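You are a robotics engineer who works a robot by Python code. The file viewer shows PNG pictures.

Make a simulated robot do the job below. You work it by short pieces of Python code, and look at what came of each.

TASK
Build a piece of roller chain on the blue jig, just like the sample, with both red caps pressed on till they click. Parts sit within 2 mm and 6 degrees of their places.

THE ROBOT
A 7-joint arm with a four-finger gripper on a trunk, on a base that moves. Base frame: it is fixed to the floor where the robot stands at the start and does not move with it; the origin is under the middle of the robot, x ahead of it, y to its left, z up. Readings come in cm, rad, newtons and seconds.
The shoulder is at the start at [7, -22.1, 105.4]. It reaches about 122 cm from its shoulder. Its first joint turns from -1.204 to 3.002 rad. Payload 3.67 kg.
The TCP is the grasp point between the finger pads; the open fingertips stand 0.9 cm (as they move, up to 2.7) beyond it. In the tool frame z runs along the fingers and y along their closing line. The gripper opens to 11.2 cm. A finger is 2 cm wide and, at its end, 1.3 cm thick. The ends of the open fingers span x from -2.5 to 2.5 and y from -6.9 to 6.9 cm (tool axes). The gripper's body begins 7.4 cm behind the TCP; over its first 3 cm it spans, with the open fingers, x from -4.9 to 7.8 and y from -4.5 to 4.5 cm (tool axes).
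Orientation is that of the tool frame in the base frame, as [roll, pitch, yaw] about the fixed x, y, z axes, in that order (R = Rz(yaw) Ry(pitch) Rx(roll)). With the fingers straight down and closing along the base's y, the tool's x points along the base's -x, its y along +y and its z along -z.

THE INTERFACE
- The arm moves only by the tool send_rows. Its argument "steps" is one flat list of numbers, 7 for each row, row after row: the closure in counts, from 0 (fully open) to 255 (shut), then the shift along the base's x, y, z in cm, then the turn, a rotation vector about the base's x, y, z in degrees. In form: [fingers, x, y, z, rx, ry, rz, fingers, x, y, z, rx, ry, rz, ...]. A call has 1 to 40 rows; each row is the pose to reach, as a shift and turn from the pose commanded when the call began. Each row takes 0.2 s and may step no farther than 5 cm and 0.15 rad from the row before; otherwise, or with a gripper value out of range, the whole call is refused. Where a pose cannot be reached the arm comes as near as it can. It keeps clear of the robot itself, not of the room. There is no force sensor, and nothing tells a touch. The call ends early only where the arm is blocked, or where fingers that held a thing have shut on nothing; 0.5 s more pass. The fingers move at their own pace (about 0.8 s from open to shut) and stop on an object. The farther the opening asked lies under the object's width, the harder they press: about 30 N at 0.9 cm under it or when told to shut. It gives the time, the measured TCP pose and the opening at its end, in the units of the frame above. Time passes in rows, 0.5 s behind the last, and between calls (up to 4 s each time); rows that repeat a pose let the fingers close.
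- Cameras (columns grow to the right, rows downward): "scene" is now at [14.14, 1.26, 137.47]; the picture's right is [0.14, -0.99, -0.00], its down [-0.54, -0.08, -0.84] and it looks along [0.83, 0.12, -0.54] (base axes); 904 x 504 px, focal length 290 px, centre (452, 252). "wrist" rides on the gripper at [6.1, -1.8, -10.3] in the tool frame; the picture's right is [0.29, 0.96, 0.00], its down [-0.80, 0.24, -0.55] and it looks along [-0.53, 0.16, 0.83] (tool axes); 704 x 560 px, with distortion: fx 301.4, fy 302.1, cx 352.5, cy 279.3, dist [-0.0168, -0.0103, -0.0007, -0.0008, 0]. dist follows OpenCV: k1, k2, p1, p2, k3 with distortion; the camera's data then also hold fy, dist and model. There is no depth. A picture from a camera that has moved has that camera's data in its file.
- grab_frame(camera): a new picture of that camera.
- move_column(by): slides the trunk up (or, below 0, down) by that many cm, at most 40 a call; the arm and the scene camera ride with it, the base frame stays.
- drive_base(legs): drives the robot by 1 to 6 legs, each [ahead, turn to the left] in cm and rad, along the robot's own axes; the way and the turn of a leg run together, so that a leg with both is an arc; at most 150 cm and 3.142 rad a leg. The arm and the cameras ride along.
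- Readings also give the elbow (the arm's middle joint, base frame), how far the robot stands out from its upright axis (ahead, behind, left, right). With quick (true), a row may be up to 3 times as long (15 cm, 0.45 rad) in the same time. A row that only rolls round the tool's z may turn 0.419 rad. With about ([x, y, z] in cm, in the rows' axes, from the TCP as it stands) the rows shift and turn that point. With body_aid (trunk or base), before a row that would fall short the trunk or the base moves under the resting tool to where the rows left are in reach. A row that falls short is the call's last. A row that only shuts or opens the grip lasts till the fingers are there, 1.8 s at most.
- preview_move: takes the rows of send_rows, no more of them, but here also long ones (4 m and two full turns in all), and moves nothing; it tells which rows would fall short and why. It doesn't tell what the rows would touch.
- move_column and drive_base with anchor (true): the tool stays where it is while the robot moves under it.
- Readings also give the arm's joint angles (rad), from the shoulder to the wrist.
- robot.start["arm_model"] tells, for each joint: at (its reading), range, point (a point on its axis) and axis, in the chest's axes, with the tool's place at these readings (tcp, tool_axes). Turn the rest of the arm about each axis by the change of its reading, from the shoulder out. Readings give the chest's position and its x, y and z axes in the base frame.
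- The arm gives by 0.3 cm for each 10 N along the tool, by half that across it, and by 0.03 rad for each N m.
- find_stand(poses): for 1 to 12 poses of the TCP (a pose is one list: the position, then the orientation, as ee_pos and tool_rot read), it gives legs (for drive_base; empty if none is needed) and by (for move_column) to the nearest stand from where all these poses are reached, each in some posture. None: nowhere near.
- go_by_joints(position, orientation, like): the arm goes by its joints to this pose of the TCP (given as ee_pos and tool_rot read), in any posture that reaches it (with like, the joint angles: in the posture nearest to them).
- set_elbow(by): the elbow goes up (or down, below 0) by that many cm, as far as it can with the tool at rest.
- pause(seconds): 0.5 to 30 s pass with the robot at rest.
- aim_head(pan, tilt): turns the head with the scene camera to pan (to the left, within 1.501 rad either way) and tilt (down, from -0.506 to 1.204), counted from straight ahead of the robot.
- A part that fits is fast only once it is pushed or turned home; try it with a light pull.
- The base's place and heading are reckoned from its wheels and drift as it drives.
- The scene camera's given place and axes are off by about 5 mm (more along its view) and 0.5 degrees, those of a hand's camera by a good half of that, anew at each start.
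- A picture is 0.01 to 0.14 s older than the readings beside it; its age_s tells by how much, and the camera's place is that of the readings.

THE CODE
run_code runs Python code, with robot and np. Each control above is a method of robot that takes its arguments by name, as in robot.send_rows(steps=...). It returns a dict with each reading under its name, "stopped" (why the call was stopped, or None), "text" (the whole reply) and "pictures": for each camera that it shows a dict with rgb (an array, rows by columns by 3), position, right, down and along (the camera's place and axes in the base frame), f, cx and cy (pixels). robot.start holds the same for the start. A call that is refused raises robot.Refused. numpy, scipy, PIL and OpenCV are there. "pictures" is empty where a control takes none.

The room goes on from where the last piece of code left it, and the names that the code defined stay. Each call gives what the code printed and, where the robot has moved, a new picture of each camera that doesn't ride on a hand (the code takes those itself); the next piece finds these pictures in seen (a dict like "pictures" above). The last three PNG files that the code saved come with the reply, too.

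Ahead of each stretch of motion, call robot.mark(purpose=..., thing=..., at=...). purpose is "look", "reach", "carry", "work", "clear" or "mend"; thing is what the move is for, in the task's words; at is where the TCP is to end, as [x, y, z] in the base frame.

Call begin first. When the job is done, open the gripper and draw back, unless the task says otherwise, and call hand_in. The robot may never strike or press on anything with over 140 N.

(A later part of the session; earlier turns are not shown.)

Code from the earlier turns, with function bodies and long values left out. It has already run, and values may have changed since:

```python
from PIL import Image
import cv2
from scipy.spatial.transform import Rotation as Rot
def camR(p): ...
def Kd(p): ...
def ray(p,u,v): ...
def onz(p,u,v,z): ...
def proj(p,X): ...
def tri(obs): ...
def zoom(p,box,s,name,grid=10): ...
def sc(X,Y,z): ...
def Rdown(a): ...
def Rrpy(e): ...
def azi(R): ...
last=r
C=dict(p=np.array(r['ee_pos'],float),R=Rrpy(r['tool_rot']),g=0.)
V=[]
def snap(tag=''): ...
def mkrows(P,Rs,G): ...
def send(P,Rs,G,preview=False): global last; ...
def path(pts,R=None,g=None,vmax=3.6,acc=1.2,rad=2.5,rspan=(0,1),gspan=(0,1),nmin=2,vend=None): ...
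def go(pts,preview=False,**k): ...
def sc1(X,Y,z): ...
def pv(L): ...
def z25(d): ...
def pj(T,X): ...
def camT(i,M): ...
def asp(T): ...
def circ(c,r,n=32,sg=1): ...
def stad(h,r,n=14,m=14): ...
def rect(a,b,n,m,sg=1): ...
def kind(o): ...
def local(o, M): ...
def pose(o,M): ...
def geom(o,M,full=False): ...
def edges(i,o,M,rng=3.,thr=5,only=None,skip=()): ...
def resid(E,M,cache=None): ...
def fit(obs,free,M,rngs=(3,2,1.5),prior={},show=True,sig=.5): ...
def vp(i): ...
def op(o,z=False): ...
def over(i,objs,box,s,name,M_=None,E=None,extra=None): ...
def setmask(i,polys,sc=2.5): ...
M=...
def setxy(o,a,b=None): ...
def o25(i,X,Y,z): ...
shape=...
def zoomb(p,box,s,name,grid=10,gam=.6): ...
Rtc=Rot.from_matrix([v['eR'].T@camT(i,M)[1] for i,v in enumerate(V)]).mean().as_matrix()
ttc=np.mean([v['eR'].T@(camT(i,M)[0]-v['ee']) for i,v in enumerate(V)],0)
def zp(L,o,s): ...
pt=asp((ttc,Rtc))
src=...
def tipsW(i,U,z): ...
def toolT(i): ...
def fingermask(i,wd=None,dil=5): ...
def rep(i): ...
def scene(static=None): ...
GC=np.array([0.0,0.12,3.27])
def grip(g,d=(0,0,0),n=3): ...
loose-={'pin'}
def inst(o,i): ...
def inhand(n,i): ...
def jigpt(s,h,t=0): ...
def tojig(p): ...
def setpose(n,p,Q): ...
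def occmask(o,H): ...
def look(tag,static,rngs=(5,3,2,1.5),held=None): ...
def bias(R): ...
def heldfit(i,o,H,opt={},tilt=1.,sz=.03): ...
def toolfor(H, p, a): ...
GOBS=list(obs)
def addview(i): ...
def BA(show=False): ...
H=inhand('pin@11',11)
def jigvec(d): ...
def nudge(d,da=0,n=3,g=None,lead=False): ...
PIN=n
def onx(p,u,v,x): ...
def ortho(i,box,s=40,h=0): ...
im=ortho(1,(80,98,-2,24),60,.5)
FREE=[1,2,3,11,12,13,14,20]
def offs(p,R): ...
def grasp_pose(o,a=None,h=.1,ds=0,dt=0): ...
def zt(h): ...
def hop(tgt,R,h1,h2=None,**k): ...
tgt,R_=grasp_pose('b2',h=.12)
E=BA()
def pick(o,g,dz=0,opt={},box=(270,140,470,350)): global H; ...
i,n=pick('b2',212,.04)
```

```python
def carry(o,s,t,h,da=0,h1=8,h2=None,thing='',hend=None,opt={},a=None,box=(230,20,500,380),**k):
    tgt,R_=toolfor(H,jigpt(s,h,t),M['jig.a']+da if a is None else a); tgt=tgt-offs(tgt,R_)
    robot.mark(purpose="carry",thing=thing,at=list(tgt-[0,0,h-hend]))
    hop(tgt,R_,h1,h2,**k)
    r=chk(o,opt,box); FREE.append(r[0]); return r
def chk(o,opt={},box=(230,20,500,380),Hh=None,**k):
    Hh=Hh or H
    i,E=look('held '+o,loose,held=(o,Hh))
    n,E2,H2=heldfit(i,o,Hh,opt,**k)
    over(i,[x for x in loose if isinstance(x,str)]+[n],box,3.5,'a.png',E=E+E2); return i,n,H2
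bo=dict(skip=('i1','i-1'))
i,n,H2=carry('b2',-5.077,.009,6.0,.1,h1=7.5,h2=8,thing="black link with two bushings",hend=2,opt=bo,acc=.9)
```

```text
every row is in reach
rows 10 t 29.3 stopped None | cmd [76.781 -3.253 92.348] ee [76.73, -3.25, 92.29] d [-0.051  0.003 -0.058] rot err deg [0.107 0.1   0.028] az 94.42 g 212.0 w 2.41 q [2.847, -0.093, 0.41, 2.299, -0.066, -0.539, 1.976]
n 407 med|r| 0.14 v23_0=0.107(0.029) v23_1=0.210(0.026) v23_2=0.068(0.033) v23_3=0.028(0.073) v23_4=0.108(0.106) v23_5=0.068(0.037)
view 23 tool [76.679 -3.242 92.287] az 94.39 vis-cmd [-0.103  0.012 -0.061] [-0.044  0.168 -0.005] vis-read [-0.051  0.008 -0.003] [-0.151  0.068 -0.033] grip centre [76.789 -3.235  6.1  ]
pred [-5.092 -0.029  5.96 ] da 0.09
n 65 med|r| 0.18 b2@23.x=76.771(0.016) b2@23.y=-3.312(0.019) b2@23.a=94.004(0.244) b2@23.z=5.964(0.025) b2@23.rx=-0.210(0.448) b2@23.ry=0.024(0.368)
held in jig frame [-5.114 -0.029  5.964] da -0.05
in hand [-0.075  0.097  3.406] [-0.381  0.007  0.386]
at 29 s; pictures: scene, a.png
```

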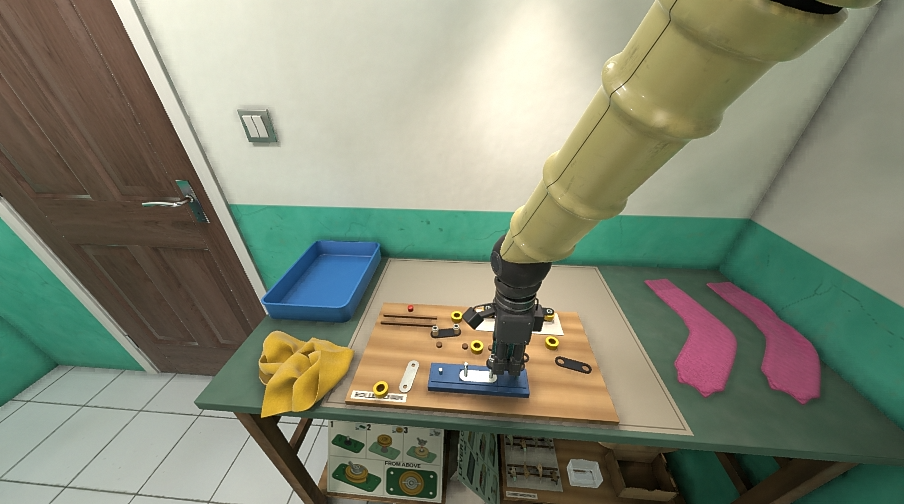

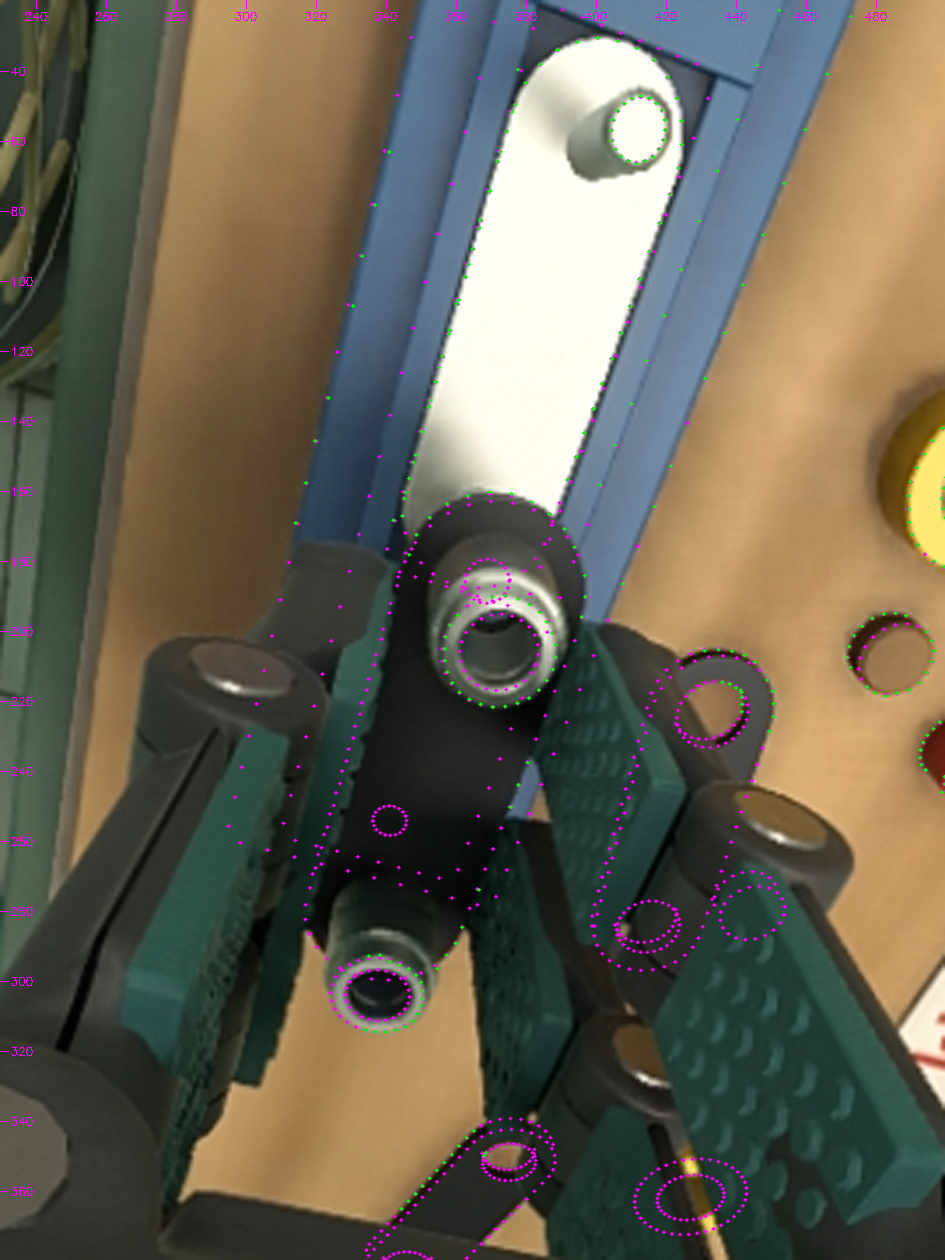

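```python
nudge([.025,.04,-.58],0,n=4,lead=True)
i,n,H2=chk('b2',bo)
```

```text
rows 4 t 30.3 stopped None | cmd [76.74  -3.231 91.768] ee [76.68, -3.21, 91.68] d [-0.06   0.021 -0.088] rot err deg [0.107 0.1   0.028] az 94.42 g 212.0 w 2.41 q [2.836, -0.099, 0.408, 2.3, -0.066, -0.525, 1.974]
n 395 med|r| 0.16 v24_0=0.023(0.030) v24_1=0.147(0.026) v24_2=0.045(0.033) v24_3=0.111(0.072) v24_4=0.059(0.110) v24_5=0.045(0.040)
view 24 tool [76.704 -3.195 91.658] az 94.43 vis-cmd [-0.036  0.036 -0.11 ] [-0.053  0.083  0.032] vis-read [ 0.024  0.015 -0.022] [-0.16  -0.017  0.004] grip centre [76.819 -3.189  5.472]
pred [-5.048 -0.063  5.331] da 0.13
n 66 med|r| 0.17 b2@24.x=76.803(0.016) b2@24.y=-3.265(0.019) b2@24.a=94.050(0.242) b2@24.z=5.336(0.025) b2@24.rx=-0.312(0.441) b2@24.ry=0.024(0.363)
held in jig frame [-5.07  -0.064  5.336] da -0.00
in hand [-0.074  0.098  3.406] [-0.399  0.022  0.377]
at 30 s; pictures: scene, a.png
```

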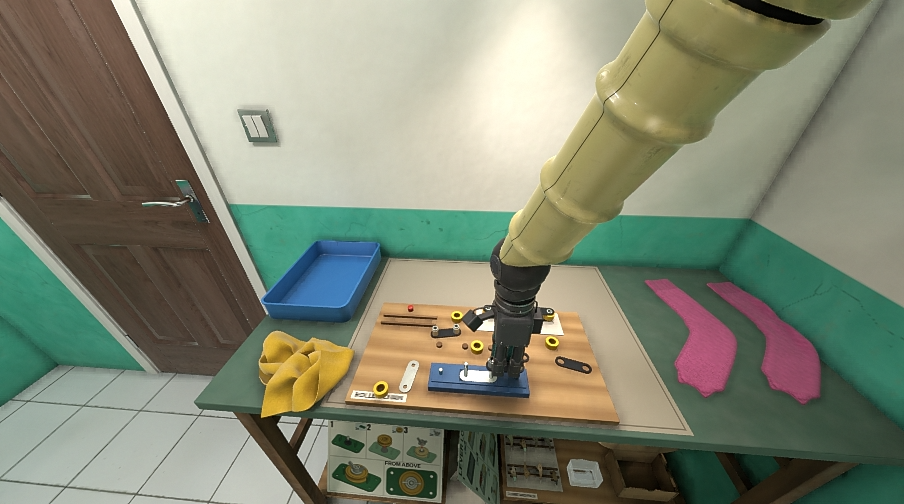

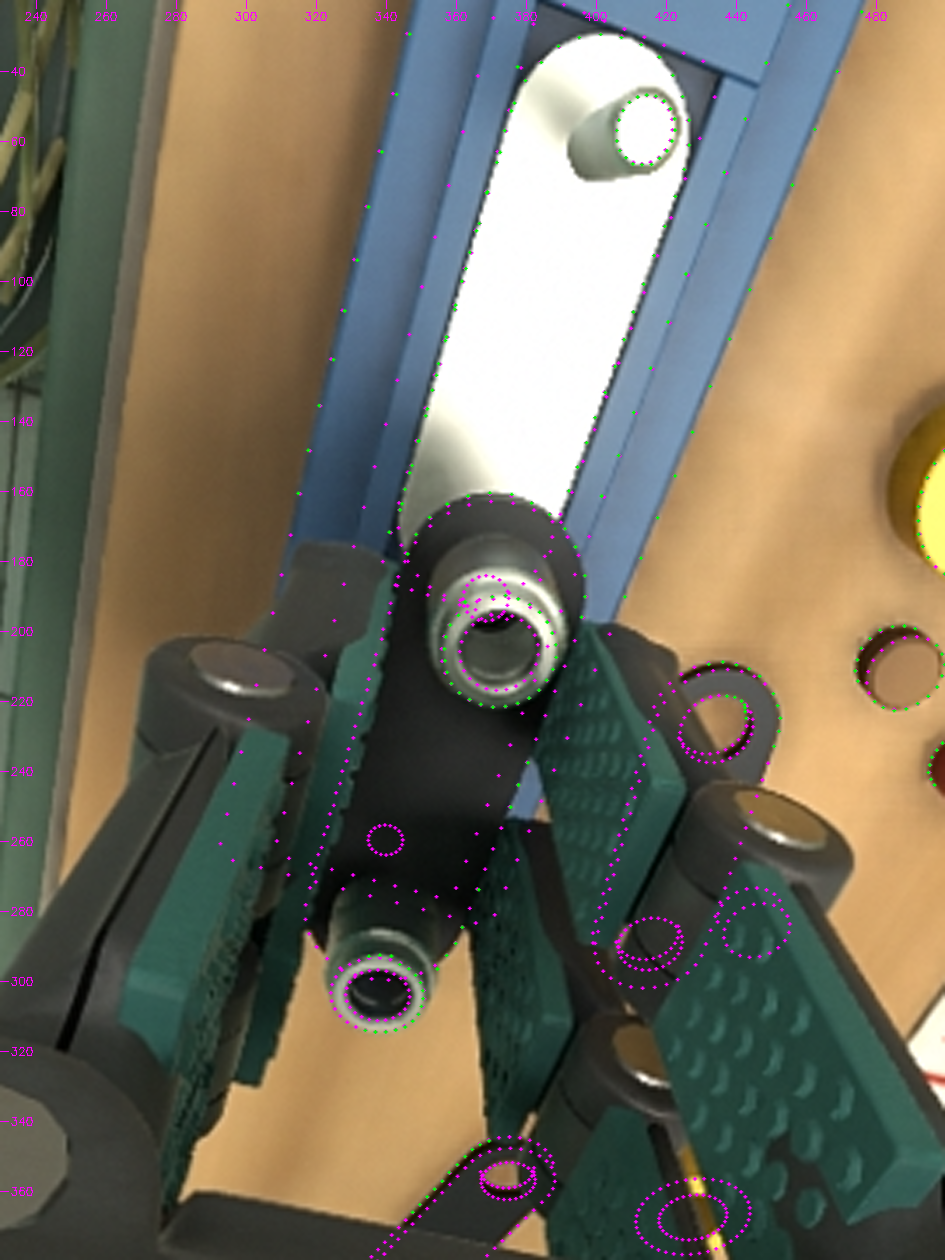

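```python
nudge([-.01,.05,-2.3],-.04,n=6,lead=True)
i,n,H2=chk('b2',bo)
```

```text
rows 6 t 31.8 stopped None | cmd [76.691 -3.245 89.468] ee [76.71, -3.18, 89.56] d [0.019 0.065 0.092] rot err deg [0.107 0.1   0.068] az 94.42 g 212.0 w 2.41 q [2.8, -0.119, 0.401, 2.311, -0.063, -0.473, 1.97]
n 304 med|r| 0.12 v25_0=0.051(0.023) v25_1=0.146(0.021) v25_2=-0.076(0.029) v25_3=0.136(0.076) v25_4=0.076(0.099) v25_5=0.023(0.049)
view 25 tool [76.656 -3.249 89.41 ] az 94.49 vis-cmd [-0.035 -0.004 -0.058] [0.085 0.154 0.135] vis-read [-0.054 -0.069 -0.15 ] [-0.023  0.055  0.067] grip centre [76.766 -3.235  3.224]
pred [-5.09  -0.007  3.083] da 0.19
n 60 med|r| 0.19 b2@25.x=76.752(0.018) b2@25.y=-3.317(0.021) b2@25.a=94.147(0.247) b2@25.z=3.083(0.026) b2@25.rx=-0.211(0.478) b2@25.ry=-0.091(0.379)
held in jig frame [-5.118 -0.01   3.083] da 0.10
in hand [-0.081  0.1    3.41 ] [-0.359 -0.006  0.343]
at 32 s; pictures: scene, a.png
```

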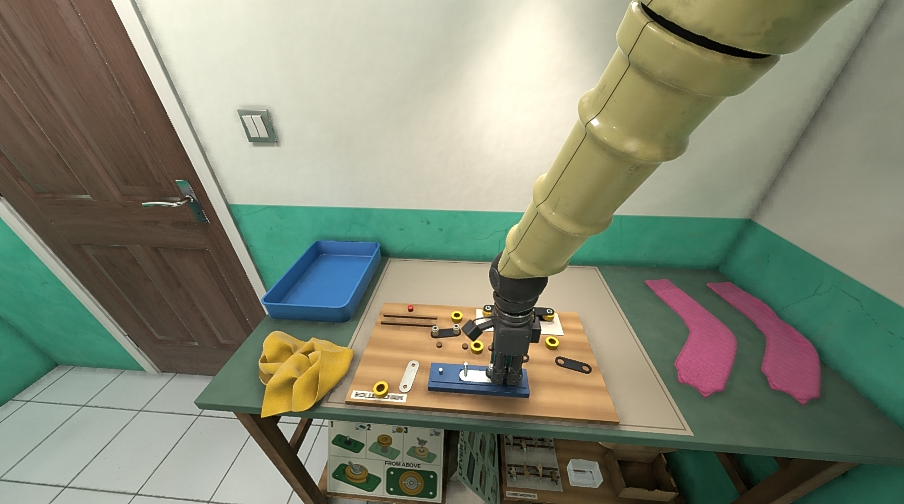

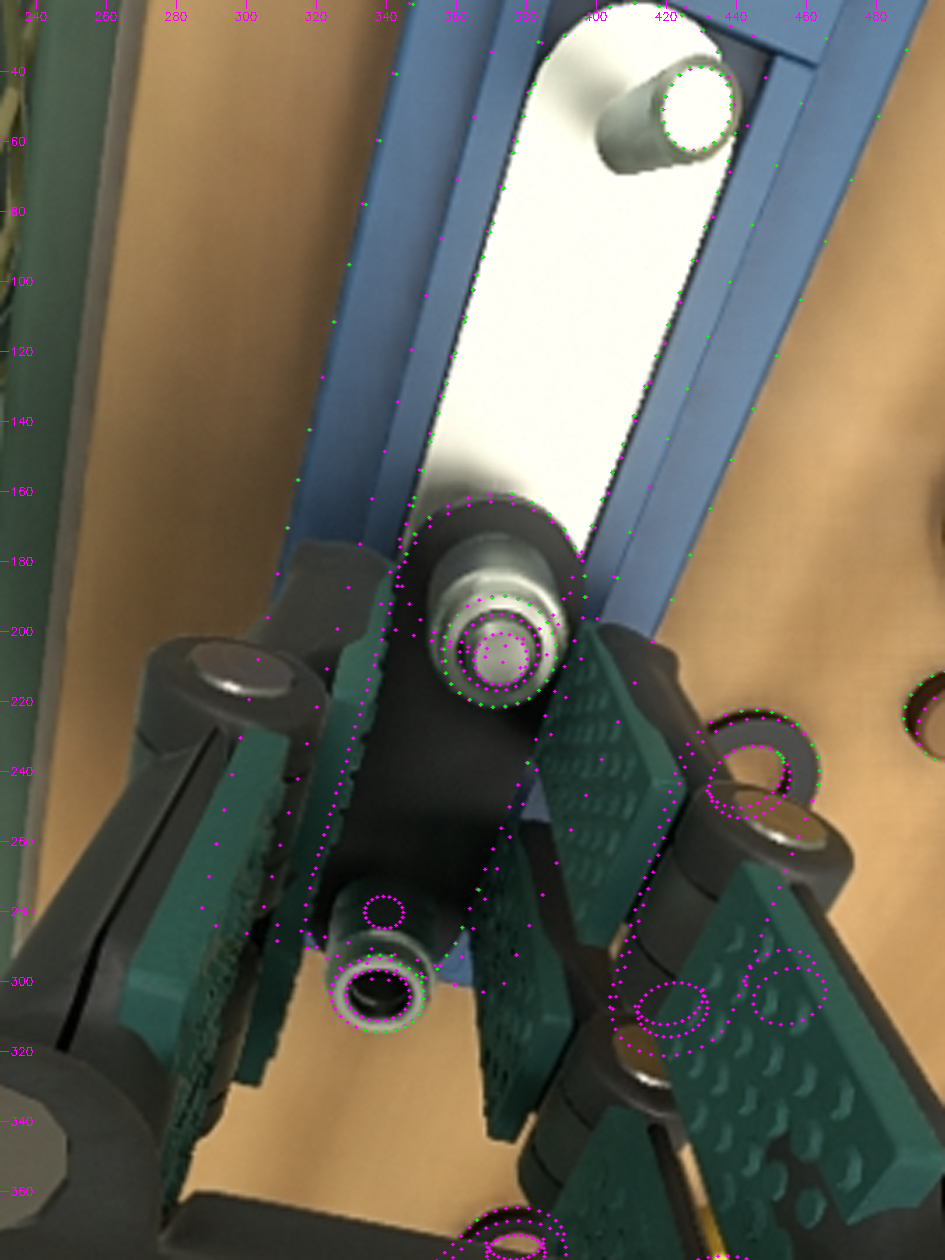

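```python
def seat(d,g,n=4,m=3):
    dv=jigvec(d); t=np.arange(1,n+1)/n; u=t*t*(3-2*t)
    P=[C['p']+dv*a for a in u]; P+=[P[-1]]*m
    return send(P,[C['R']]*(n+m),[C['g']]*(n+1)+list(np.linspace(C['g'],g,m)[1:]))
nudge([.02,0,-1.08],0,n=4)
robot.mark(purpose="clear",thing="black link with two bushings",at=list(C['p']))
grip(187)
i,n,H2=chk('b2',bo,tilt=3,sz=.2)
B2=n
```

```text
rows 4 t 32.9 stopped None | cmd [76.689 -3.225 88.388] ee [76.64, -3.27, 88.23] d [-0.049 -0.045 -0.158] rot err deg [0.107 0.1   0.068] az 94.42 g 212.0 w 2.41 q [2.78, -0.129, 0.396, 2.314, -0.059, -0.447, 1.969]
rows 3 t 33.9 stopped None | cmd [76.689 -3.225 88.388] ee [76.64, -3.26, 88.2] d [-0.049 -0.035 -0.188] rot err deg [0.107 0.1   0.068] az 94.42 g 187.0 w 2.98 q [2.779, -0.129, 0.398, 2.314, -0.059, -0.447, 1.969]
n 275 med|r| 0.13 v26_0=0.001(0.019) v26_1=0.004(0.019) v26_2=0.009(0.027) v26_3=0.112(0.075) v26_4=0.103(0.091) v26_5=0.064(0.050)
view 26 tool [76.605 -3.237 88.279] az 94.47 vis-cmd [-0.084 -0.012 -0.11 ] [0.053 0.151 0.117] vis-read [-0.035  0.023  0.079] [-0.054  0.052  0.049] grip centre [76.716 -3.224  2.092]
pred [-5.076  0.043  1.951] da 0.18
n 62 med|r| 0.20 b2@26.x=76.689(0.019) b2@26.y=-3.279(0.023) b2@26.a=94.390(0.252) b2@26.z=1.991(0.042) b2@26.rx=-0.208(0.529) b2@26.ry=-0.283(0.410)
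held in jig frame [-5.076  0.051  1.991] da 0.34
in hand [-0.053  0.089  3.372] [-0.355  0.219  0.082]
at 34 s; pictures: scene, a.png
```

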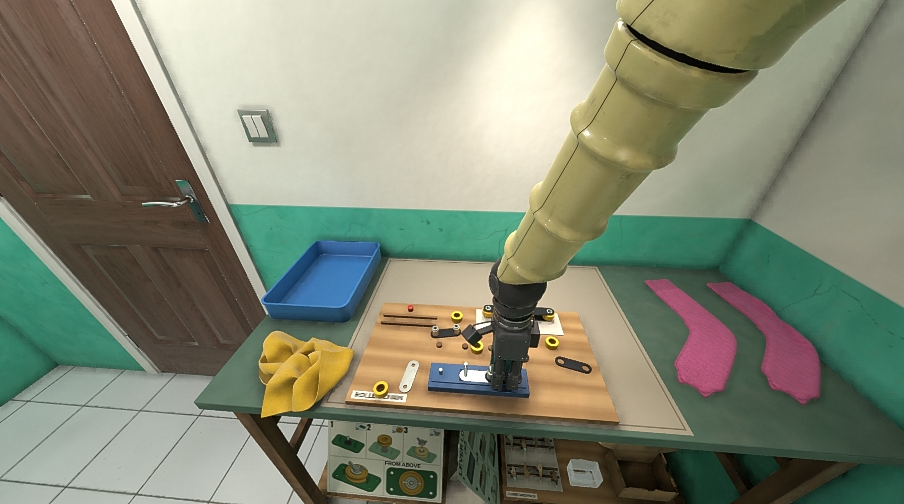

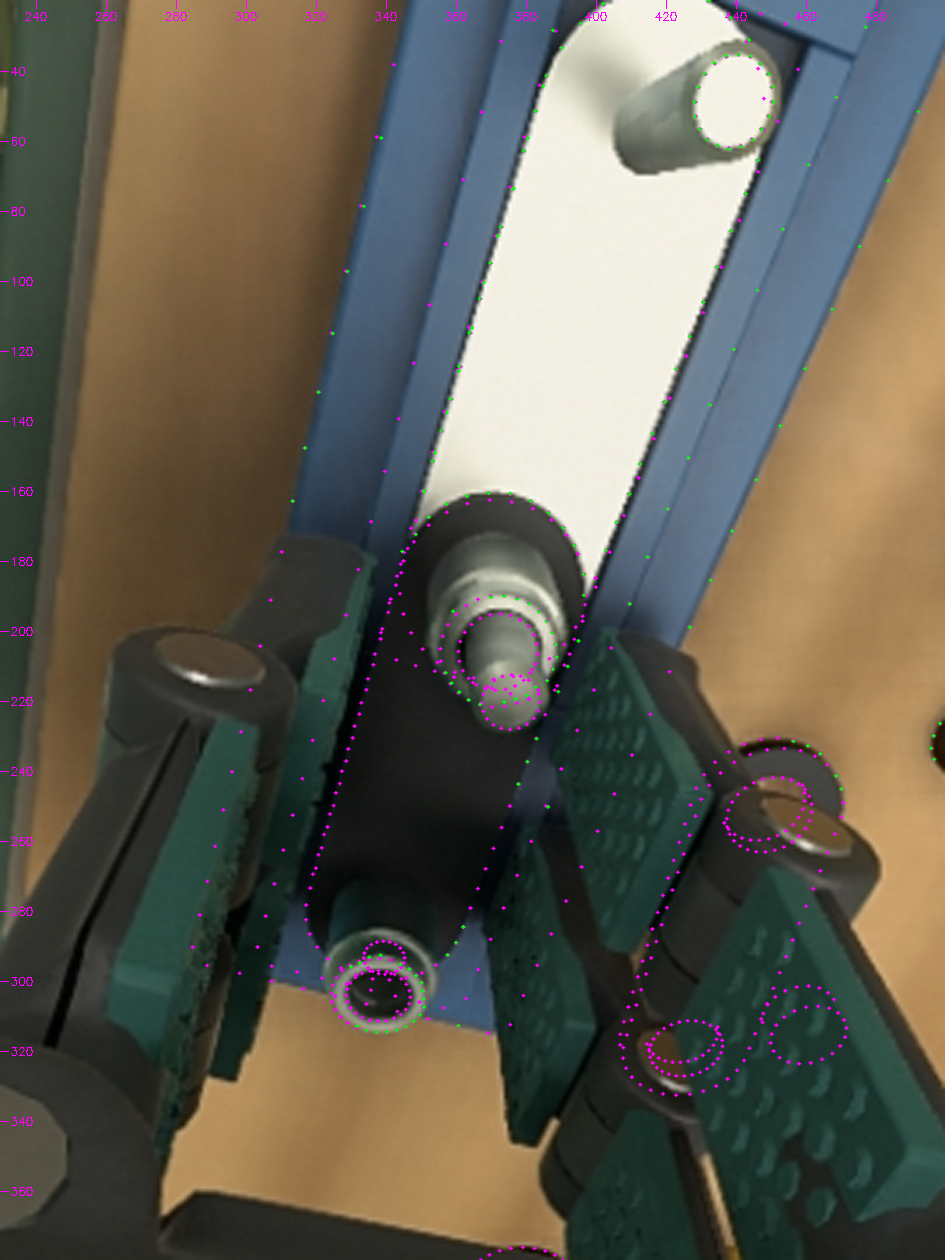

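```python
for k in('.rx','.ry'): M.pop(B2+k)
FREE.extend([24,25])
tgt,R_=grasp_pose('b1',h=1.8,ds=-1.25,dt=-.07)
robot.mark(purpose="reach",thing="second black link with two bushings",at=list(tgt-[0,0,1.7]))
hop(tgt,R_,8,6,g=187)
i,E=look('above b1',loose); FREE.append(i)
def rel(o,i):
    t,R=toolT(i); print(o,'rel. to tips',R.T@(pose(o,M)[0]-t)-GC,'da %.2f'%(M.get(o+'.a',0)-azi(R)))
for o in('b1','r2','k1'): rel(o,i)
over(i,loose,(0,0,704,400),2.5,'a.png',E=E)
```

```text
every row is in reach
rows 11 t 36.6 stopped None | cmd [88.265  9.175 88.025] ee [88.31, 9.28, 88.14] d [0.045 0.105 0.115] rot err deg [-0.087 -0.118 -0.225] az 105.14 g 187.0 w 2.98 q [2.604, -0.234, 0.476, 1.934, -0.103, -0.63, 1.916]
n 437 med|r| 0.19 v27_0=0.122(0.020) v27_1=0.071(0.014) v27_2=0.005(0.007) v27_3=0.009(0.051) v27_4=0.139(0.065) v27_5=0.014(0.025)
view 27 tool [88.203  9.184 88.   ] az 105.20 vis-cmd [-0.062  0.009 -0.025] [-0.058  0.026 -0.167] vis-read [-0.107 -0.096 -0.14 ] [0.028 0.144 0.058] grip centre [88.317  9.212  1.814]
b1 rel. to tips [1.282 0.014 1.813] da 0.17
r2 rel. to tips [-1.97   4.408  1.813] da -105.20
k1 rel. to tips [ 3.157 -3.391  1.814] da -105.20
at 37 s; pictures: scene, a.png
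```

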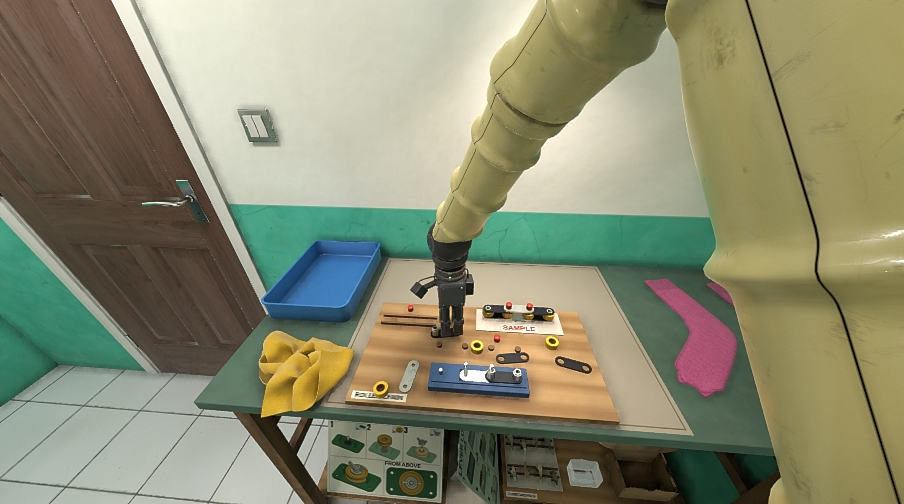

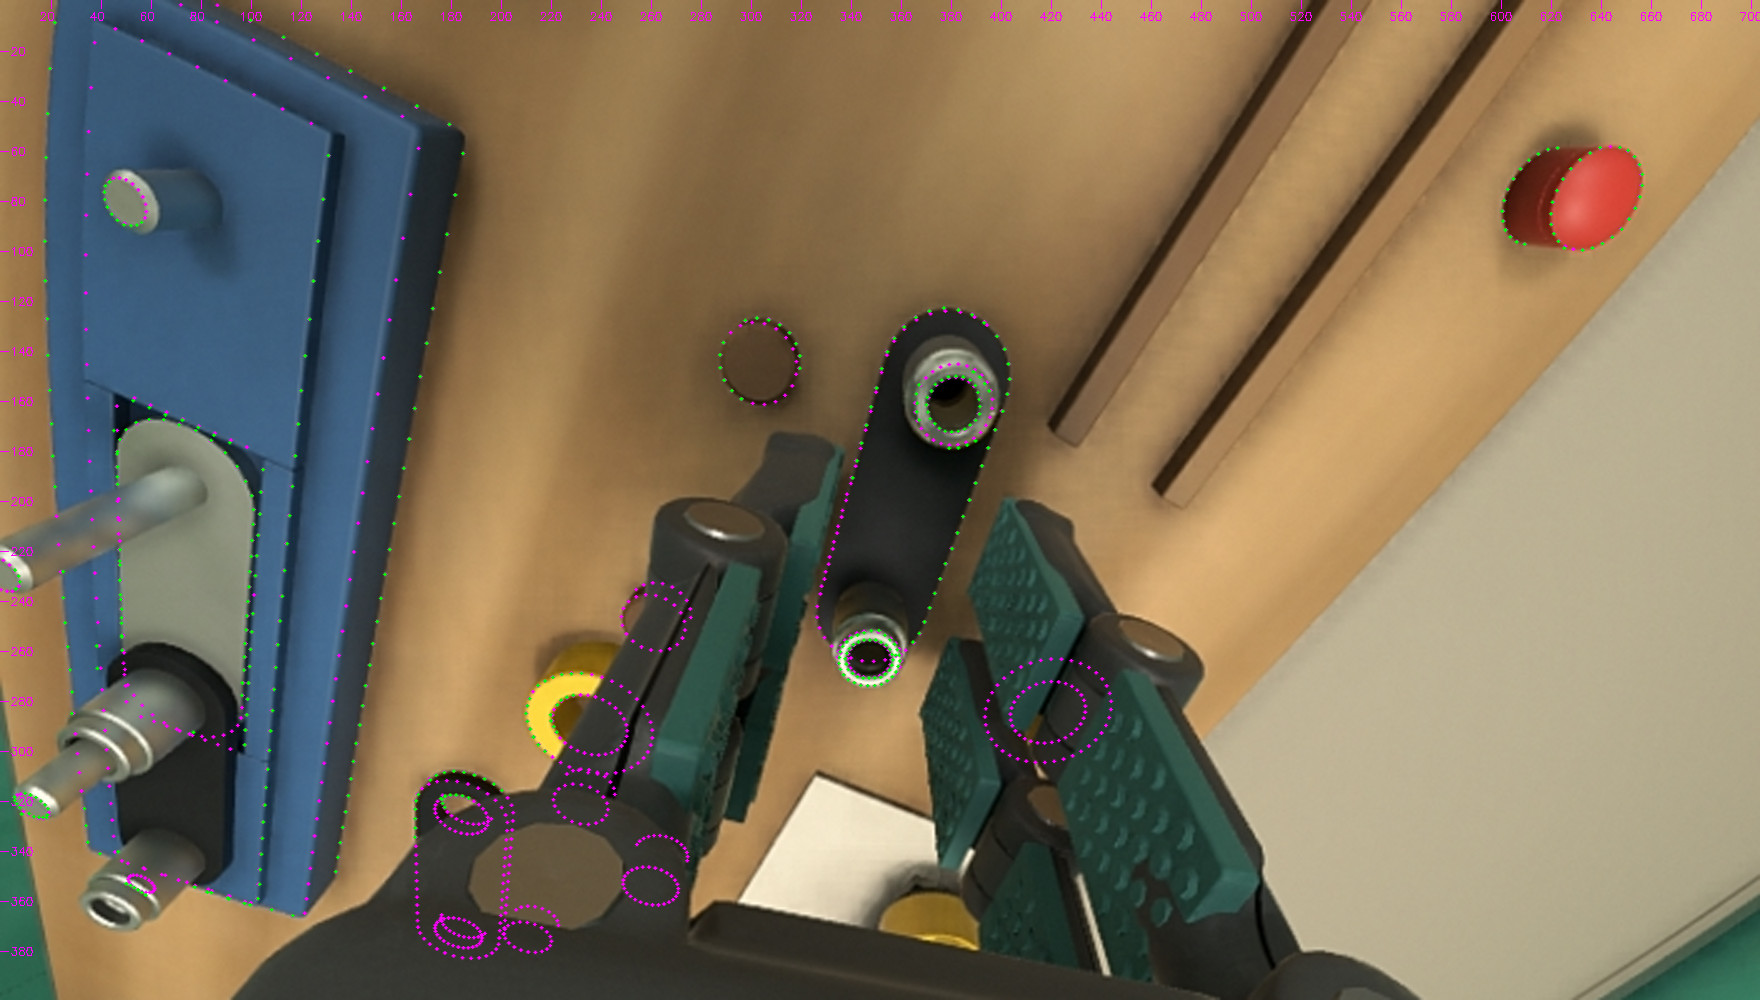

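```python
src2=r'''
def solids(o,M):
    k=kind(o); h=M['pitch']/2
    S={'r':[(0,0,M['Ro'],0,M['Rh'])],'c':[(0,0,M['cr'],0,M['ch'])],'k':[(0,0,M['kr'],0,M['kh'])],'p':[(-h,h,1.2,0,.39)],'out':[(-h,h,1.2,0,.39)],
       'pin':[(-h,h,1.2,0,.39),(h,h,.36,.39,M['pinh']),(-h,-h,.36,.39,M['pinh'])],
       'b':[(-h,h,1.2,0,.39)]+[(s*h,s*h,r,a,b) for s in(-1,1) for r,a,b in((.79,.39,1.9),(.64,1.9,M['bh']))],
       'jig':[(3*h*s,3*h*s,.36,2,M['pegh']) for s in(-1,1)]+[(-8.5,8.5,2.7,0,1.5)]}
    return S[k]
def hidden(P,cam,o,others,M):
    d=cam-P; d=d/d[:,2:3]; X=P[:,None,:]+d[:,None,:]*np.arange(.08,7,.1)[None,:,None]; hid=np.zeros(len(P),bool)
    for q in set(others)|{o}:
        t,R=pose(q,M); L=(X-t)@R
        for a,b,r,z0,z1 in solids(q,M):
            if q==o and z0==0: continue
            hid|=((np.hypot(L[...,0]-np.clip(L[...,0],a,b),L[...,1])<r+.07)&(L[...,2]>z0)&(L[...,2]<z1)).any(1)
    return hid
'''
src=src.replace("    idx=np.where(ok)[0]\n","    if ok.any(): ok&=~hidden(P,T[0],o,v.get('all',()),M)\n    idx=np.where(ok)[0]\n")+src2
exec(src)
for kk,(a_,b_) in enumerate(GOBS): pass
V[27]['static']=[ob for ob in V[27]['static'] if ob[1]!=PIN]; V[27]['all']=list(loose)+[B2]; addview(27); E=BA()
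loose.discard(PIN); ASM={'pin':PIN,'b2':B2}
OPT={'b':bo}
def look(tag,static,rngs=(5,3,2,1.5),held=None,upd=True):
    snap(tag); i=len(V)-1; v=V[i]; fingermask(i)
    if held: v['occ']=occmask(*held)
    t=(v['ee']+v['eR']@ttc-v['position'])/2; rr=np.degrees(Rot.from_matrix(v['eR']@Rtc@camR(v).T).as_rotvec())/2
    f=np.clip((175-azi(v['eR']))/80,-1,1.5); b=f*np.array([-.11,.01,-.07,-.06,.12,-.01])
    for k in range(6): M['v%d_%d'%(i,k)]=np.r_[t,rr][k]+b[k]
    v['static']=[(i,o) for o in static]; v['pri']={k:(M[k],.1 if j<3 else .13) for j,k in enumerate(vp(i))}
    A={o:inst(n,i) for o,n in ASM.items()}; v['asm']=A; v['all']=list(static)+list(A.values())
    fr=sum([op(n) for n in A.values()],[]); pri=dict(v['pri']); pri.update({k:(M[k],.4 if k[-1]=='a' else .03) for k in fr})
    E=fit(v['static']+[(i,n,OPT.get(kind(n),{})) for n in A.values()],vp(i)+fr,M,rngs=rngs,prior=pri,show=False); rep(i)
    print('n',sum(len(e['idx']) for e in E),'med %.2f'%np.median(np.abs(np.concatenate(resid(E,M)))),'; '.join('%s %s %.2f (%d)'%(o,tojig(pose(n,M)[0]),M[n+'.a']-M['jig.a'],sum(len(e['idx']) for e in E if e['o']==n)) for o,n in A.items()))
    if upd: ASM.update(A)
    return i,E
def chk(o,opt={},box=(230,20,500,380),Hh=None,**k):
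    Hh=Hh or H
    i,E=look('held '+o,loose,held=(o,Hh))
    n,E2,H2=heldfit(i,o,Hh,opt,**k)
    over(i,[n],box,3.5,'a.png',E=E+E2); return i,n,H2
for o in('b1','r2','k1'): rel(o,27)
def tmove(d,n=4,g=None,da=0):
    dv=C['R']@np.array([d[0],d[1],0.]); dv[2]=d[2]
    return nudge(tojig(jigpt(0,0)+dv),da,n=n,g=g,lead=True)
tmove([-.03,-.05,-1.71],n=5,da=.15)
i,E=look('at b1',loose,upd=False)
for o in('b1','r2','k1'): rel(o,i)
over(i,[],(0,0,704,400),2.5,'a.png',E=E)
```

```text
zb=82.920 pitch=5.077 jA=9.983 jB=2.778 jA2=9.960 jB2=2.748 jh1=1.519 jh2=1.928 jC=9.364 jD=1.760 jE=3.821 pegr=0.294 pegh=3.399 Ro=1.416 Ri=0.843 Rh=1.401 cr=0.747 ch=1.195 kr=0.698 kh=0.600 pw=1.197 pt=0.388 ow=1.210 ot=0.390 phr=0.693 ohr=0.421 pinr=0.290 pinh=4.131 bi=0.443 bn=0.637 bh=2.316 jig.x=76.381 jig.y=1.788 jig.a=94.053
b1 rel. to tips [1.284 0.015 1.81 ] da 0.18
r2 rel. to tips [-1.967  4.41   1.817] da -105.17
k1 rel. to tips [ 3.156 -3.389  1.806] da -105.17
rows 5 t 38.1 stopped None | cmd [88.224  9.133 86.315] ee [88.2, 9.15, 86.41] d [-0.024  0.017  0.095] rot err deg [-0.086 -0.119  0.313] az 105.83 g 187.0 w 2.98 q [2.562, -0.216, 0.49, 1.937, -0.18, -0.604, 1.974]
view 28 tool [88.165  9.181 86.285] az 105.70 vis-cmd [-0.059  0.048 -0.03 ] [-0.078 -0.101  0.19 ] vis-read [-0.035  0.031 -0.125] [ 0.008  0.018 -0.123] grip centre [88.287  9.209  0.095]
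n 431 med 0.20 pin [0.013 0.023 1.597] -0.11 (35); b2 [-5.052  0.059  1.991] 0.33 (64)
b1 rel. to tips [1.276 0.051 0.092] da -0.35
r2 rel. to tips [-2.016  4.416  0.104] da -105.70
k1 rel. to tips [ 3.179 -3.336  0.085] da -105.70
at 38 s; pictures: scene, a.png
```

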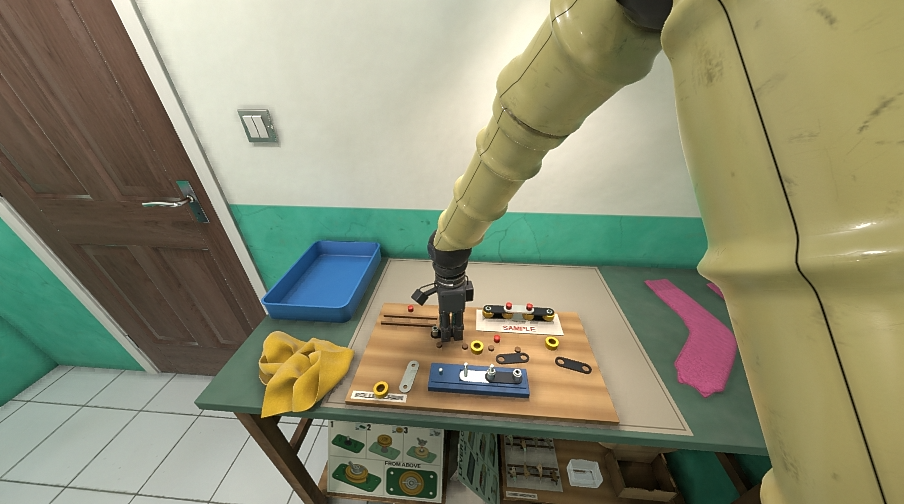

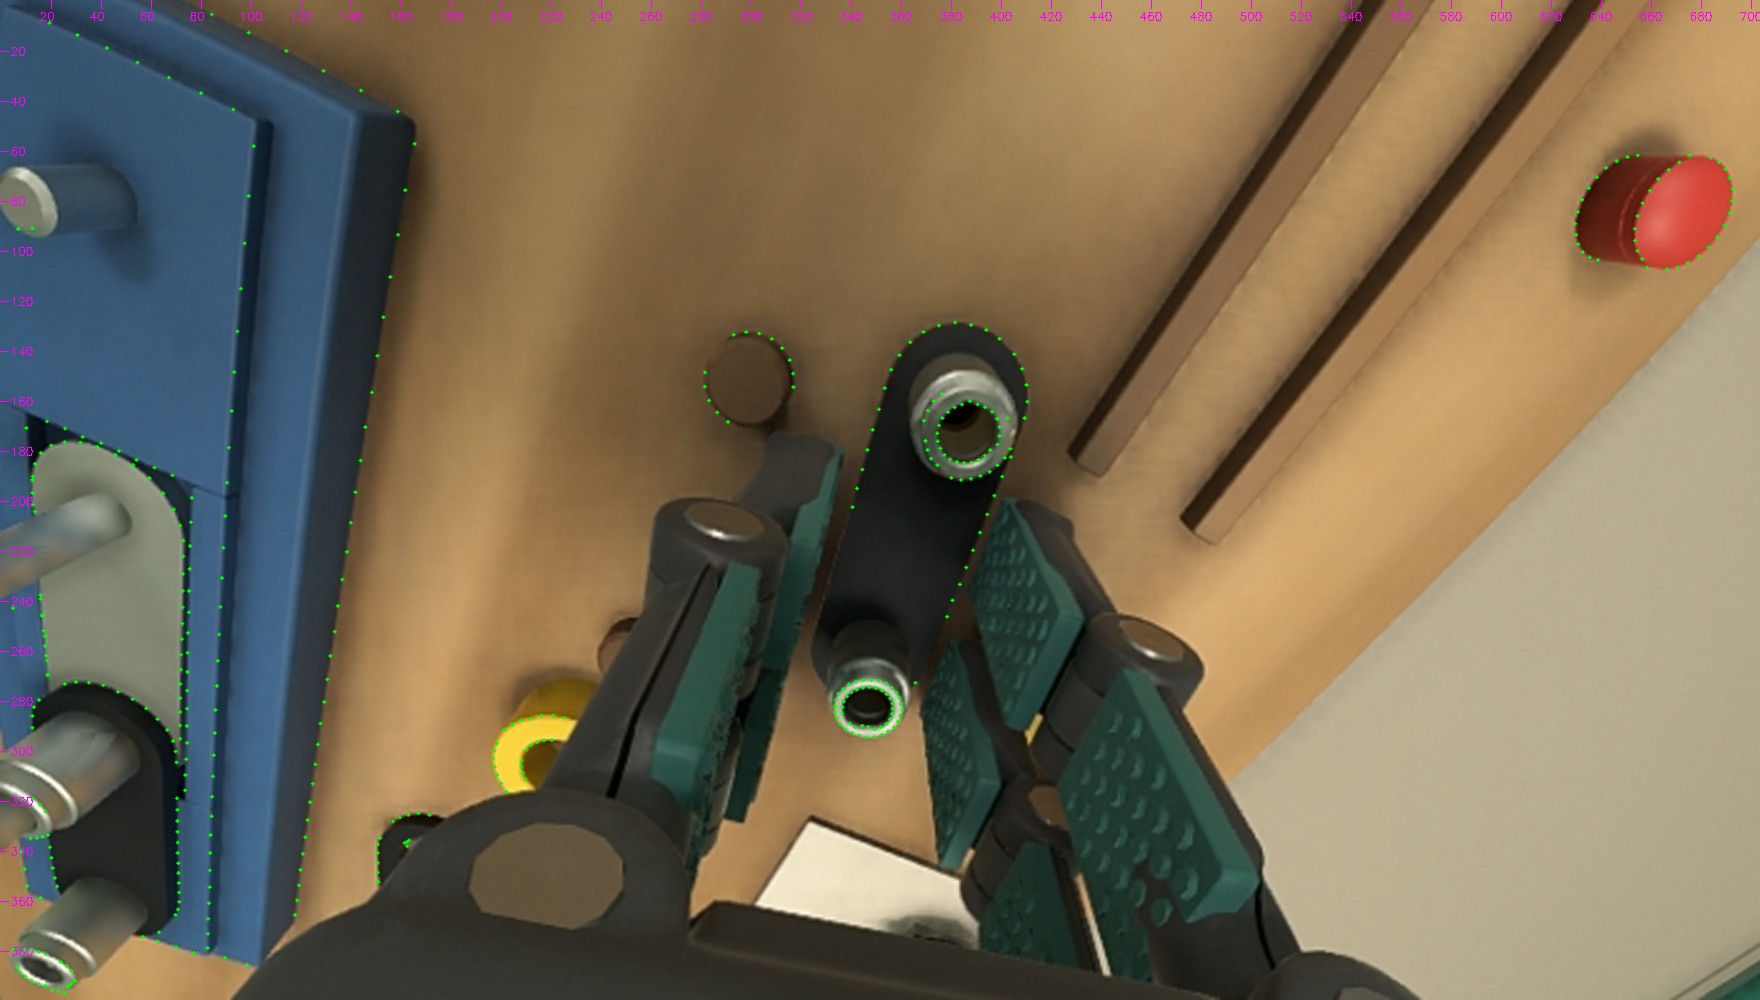

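```python
FREE.append(28)
i,n=pick('b1',212,0,opt=bo,box=(270,110,470,350))
import shutil; shutil.copy('a.png','b.png')
assert 2.3<last['gripper_width']<2.5
i,n,H2=carry('b1',5.085,.012,6.0,-.1,h1=7.5,h2=8,thing="second black link with two bushings",hend=2,opt=bo,acc=.9)
```

```text
rows 3 t 39.0 stopped None | cmd [88.224  9.133 86.315] ee [88.23, 9.15, 86.39] d [0.006 0.017 0.075] rot err deg [-0.12   0.002  0.313] az 105.83 g 212.0 w 2.39 q [2.562, -0.216, 0.49, 1.937, -0.18, -0.606, 1.974]
view 29 tool [88.202  9.174 86.243] az 105.69 vis-cmd [-0.022  0.041 -0.072] [-0.123 -0.019  0.178] vis-read [-0.028  0.024 -0.147] [-0.003 -0.021 -0.135] grip centre [88.319  9.199  0.053]
n 319 med 0.17 pin [0.01  0.026 1.597] -0.16 (36); b2 [-5.056  0.06   1.991] 0.28 (66)
n 59 med|r| 0.24 b1@29.x=87.953(0.010) b1@29.y=10.417(0.010) b1@29.a=105.397(0.231)
in hand [1.271 0.098 3.32 ] [-0.015  0.124  0.293]
every row is in reach
rows 10 t 41.3 stopped None | cmd [76.132  5.564 92.275] ee [76.18, 5.79, 92.31] d [0.048 0.226 0.035] rot err deg [ 0.073 -0.201  0.12 ] az 94.37 g 212.0 w 2.39 q [2.827, -0.173, 0.562, 2.217, -0.052, -0.567, 2.128]
view 30 tool [76.044  5.678 92.238] az 94.34 vis-cmd [-0.088  0.114 -0.037] [-0.077 -0.03   0.095] vis-read [-0.136 -0.112 -0.072] [-0.15   0.171 -0.025] grip centre [76.165  5.683  6.048]
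n 192 med 0.13 pin [0.01  0.026 1.597] -0.16 (0); b2 [-5.056  0.057  1.991] 0.26 (4)
pred [ 5.171 -0.031  5.996] da -0.01
n 72 med|r| 0.25 b1@30.x=76.047(0.015) b1@30.y=6.945(0.015) b1@30.a=94.032(0.238) b1@30.z=5.990(0.023) b1@30.rx=0.015(0.391) b1@30.ry=0.222(0.354)
held in jig frame [ 5.168 -0.031  5.99 ] da -0.02
in hand [1.268 0.098 3.327] [ 0.039 -0.143  0.309]
at 41 s; pictures: scene, b.png, a.png
```

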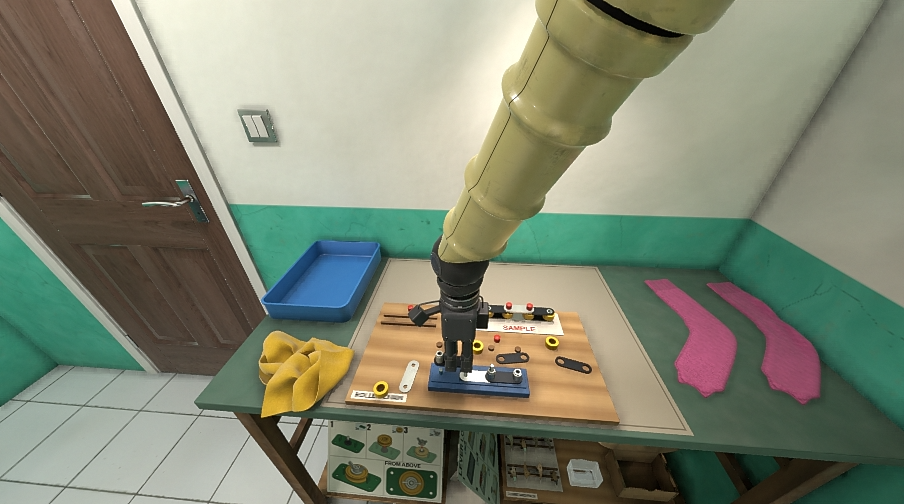

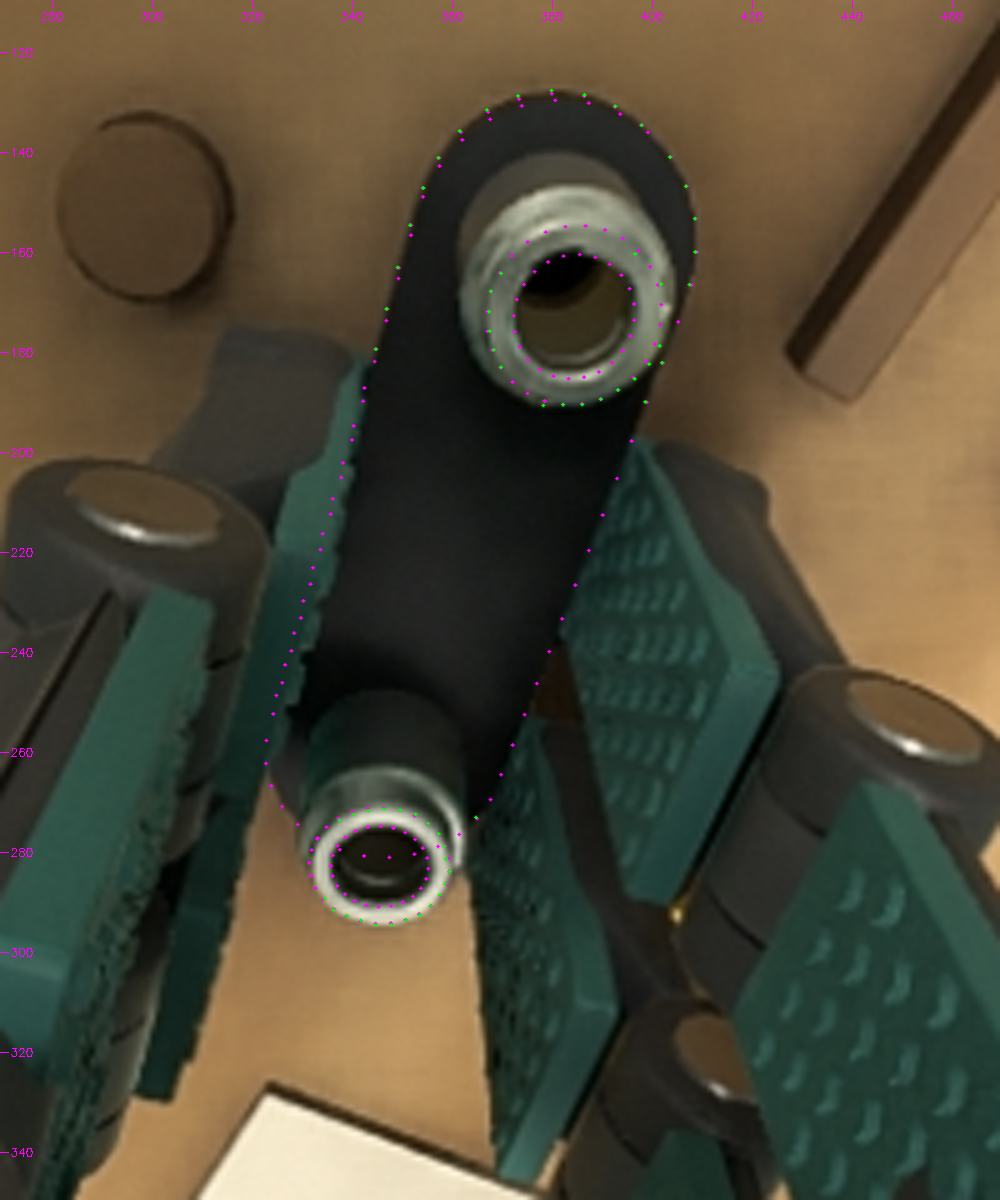

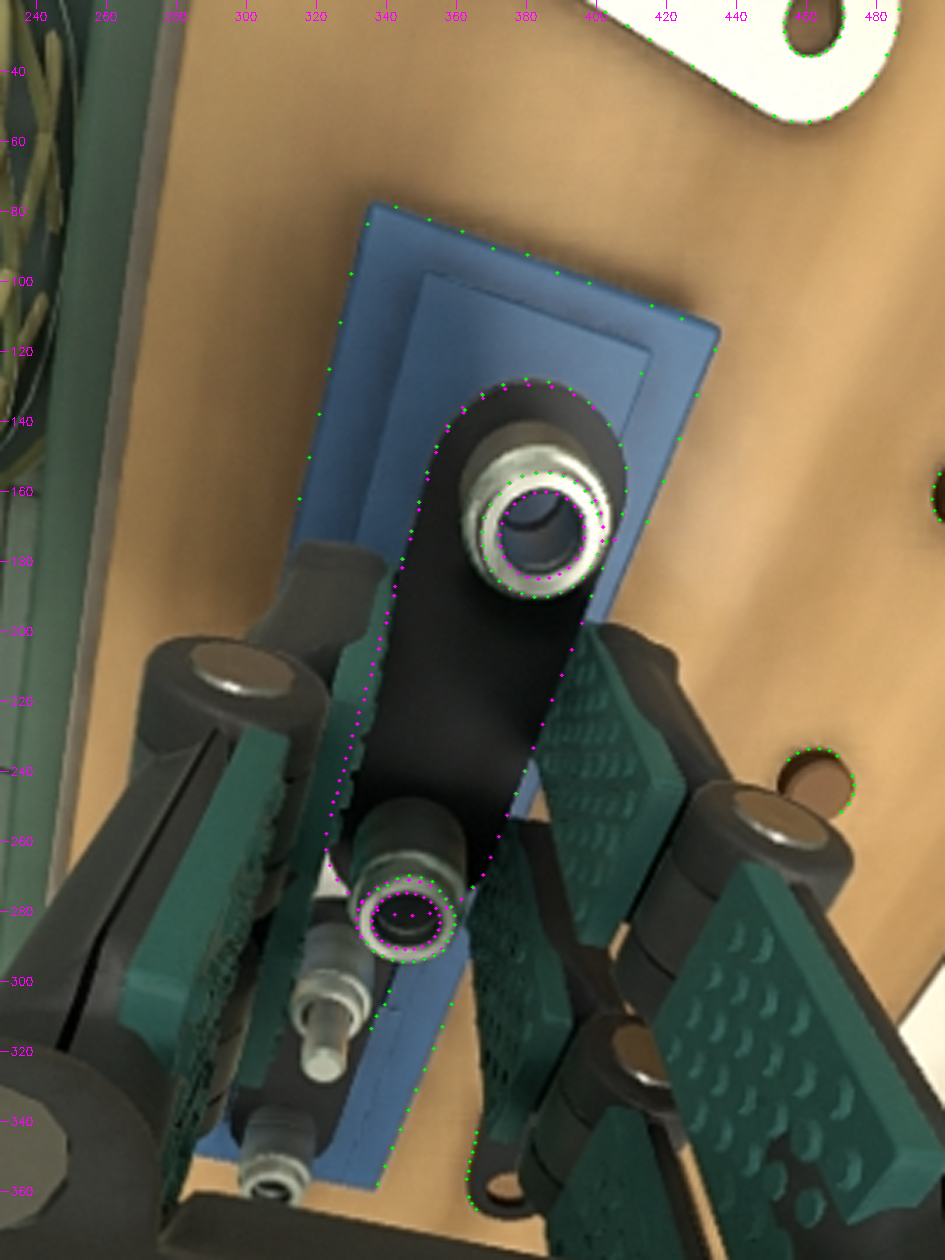

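```python
nudge([-.06,.04,-.6],0,n=4,lead=True)
i,n,H2=chk('b1',bo)
```

```text
rows 4 t 42.3 stopped None | cmd [76.096  5.501 91.675] ee [76.11, 5.58, 91.8] d [0.014 0.079 0.125] rot err deg [ 0.073 -0.201  0.12 ] az 94.37 g 212.0 w 2.39 q [2.82, -0.176, 0.559, 2.222, -0.052, -0.553, 2.124]
view 31 tool [76.04   5.559 91.655] az 94.33 vis-cmd [-0.056  0.057 -0.021] [-0.03  -0.105  0.085] vis-read [-0.07  -0.021 -0.145] [-0.103  0.096 -0.035] grip centre [76.165  5.566  5.465]
n 197 med 0.16 pin [0.01  0.026 1.597] -0.16 (0); b2 [-5.056  0.051  1.991] 0.20 (6)
pred [ 5.055 -0.023  5.414] da -0.01
n 72 med|r| 0.24 b1@31.x=76.047(0.015) b1@31.y=6.830(0.015) b1@31.a=94.041(0.240) b1@31.z=5.407(0.023) b1@31.rx=-0.040(0.388) b1@31.ry=0.142(0.359)
held in jig frame [ 5.053 -0.023  5.407] da -0.01
in hand [1.269 0.098 3.327] [ 0.062 -0.104  0.29 ]
at 42 s; pictures: scene, a.png
```

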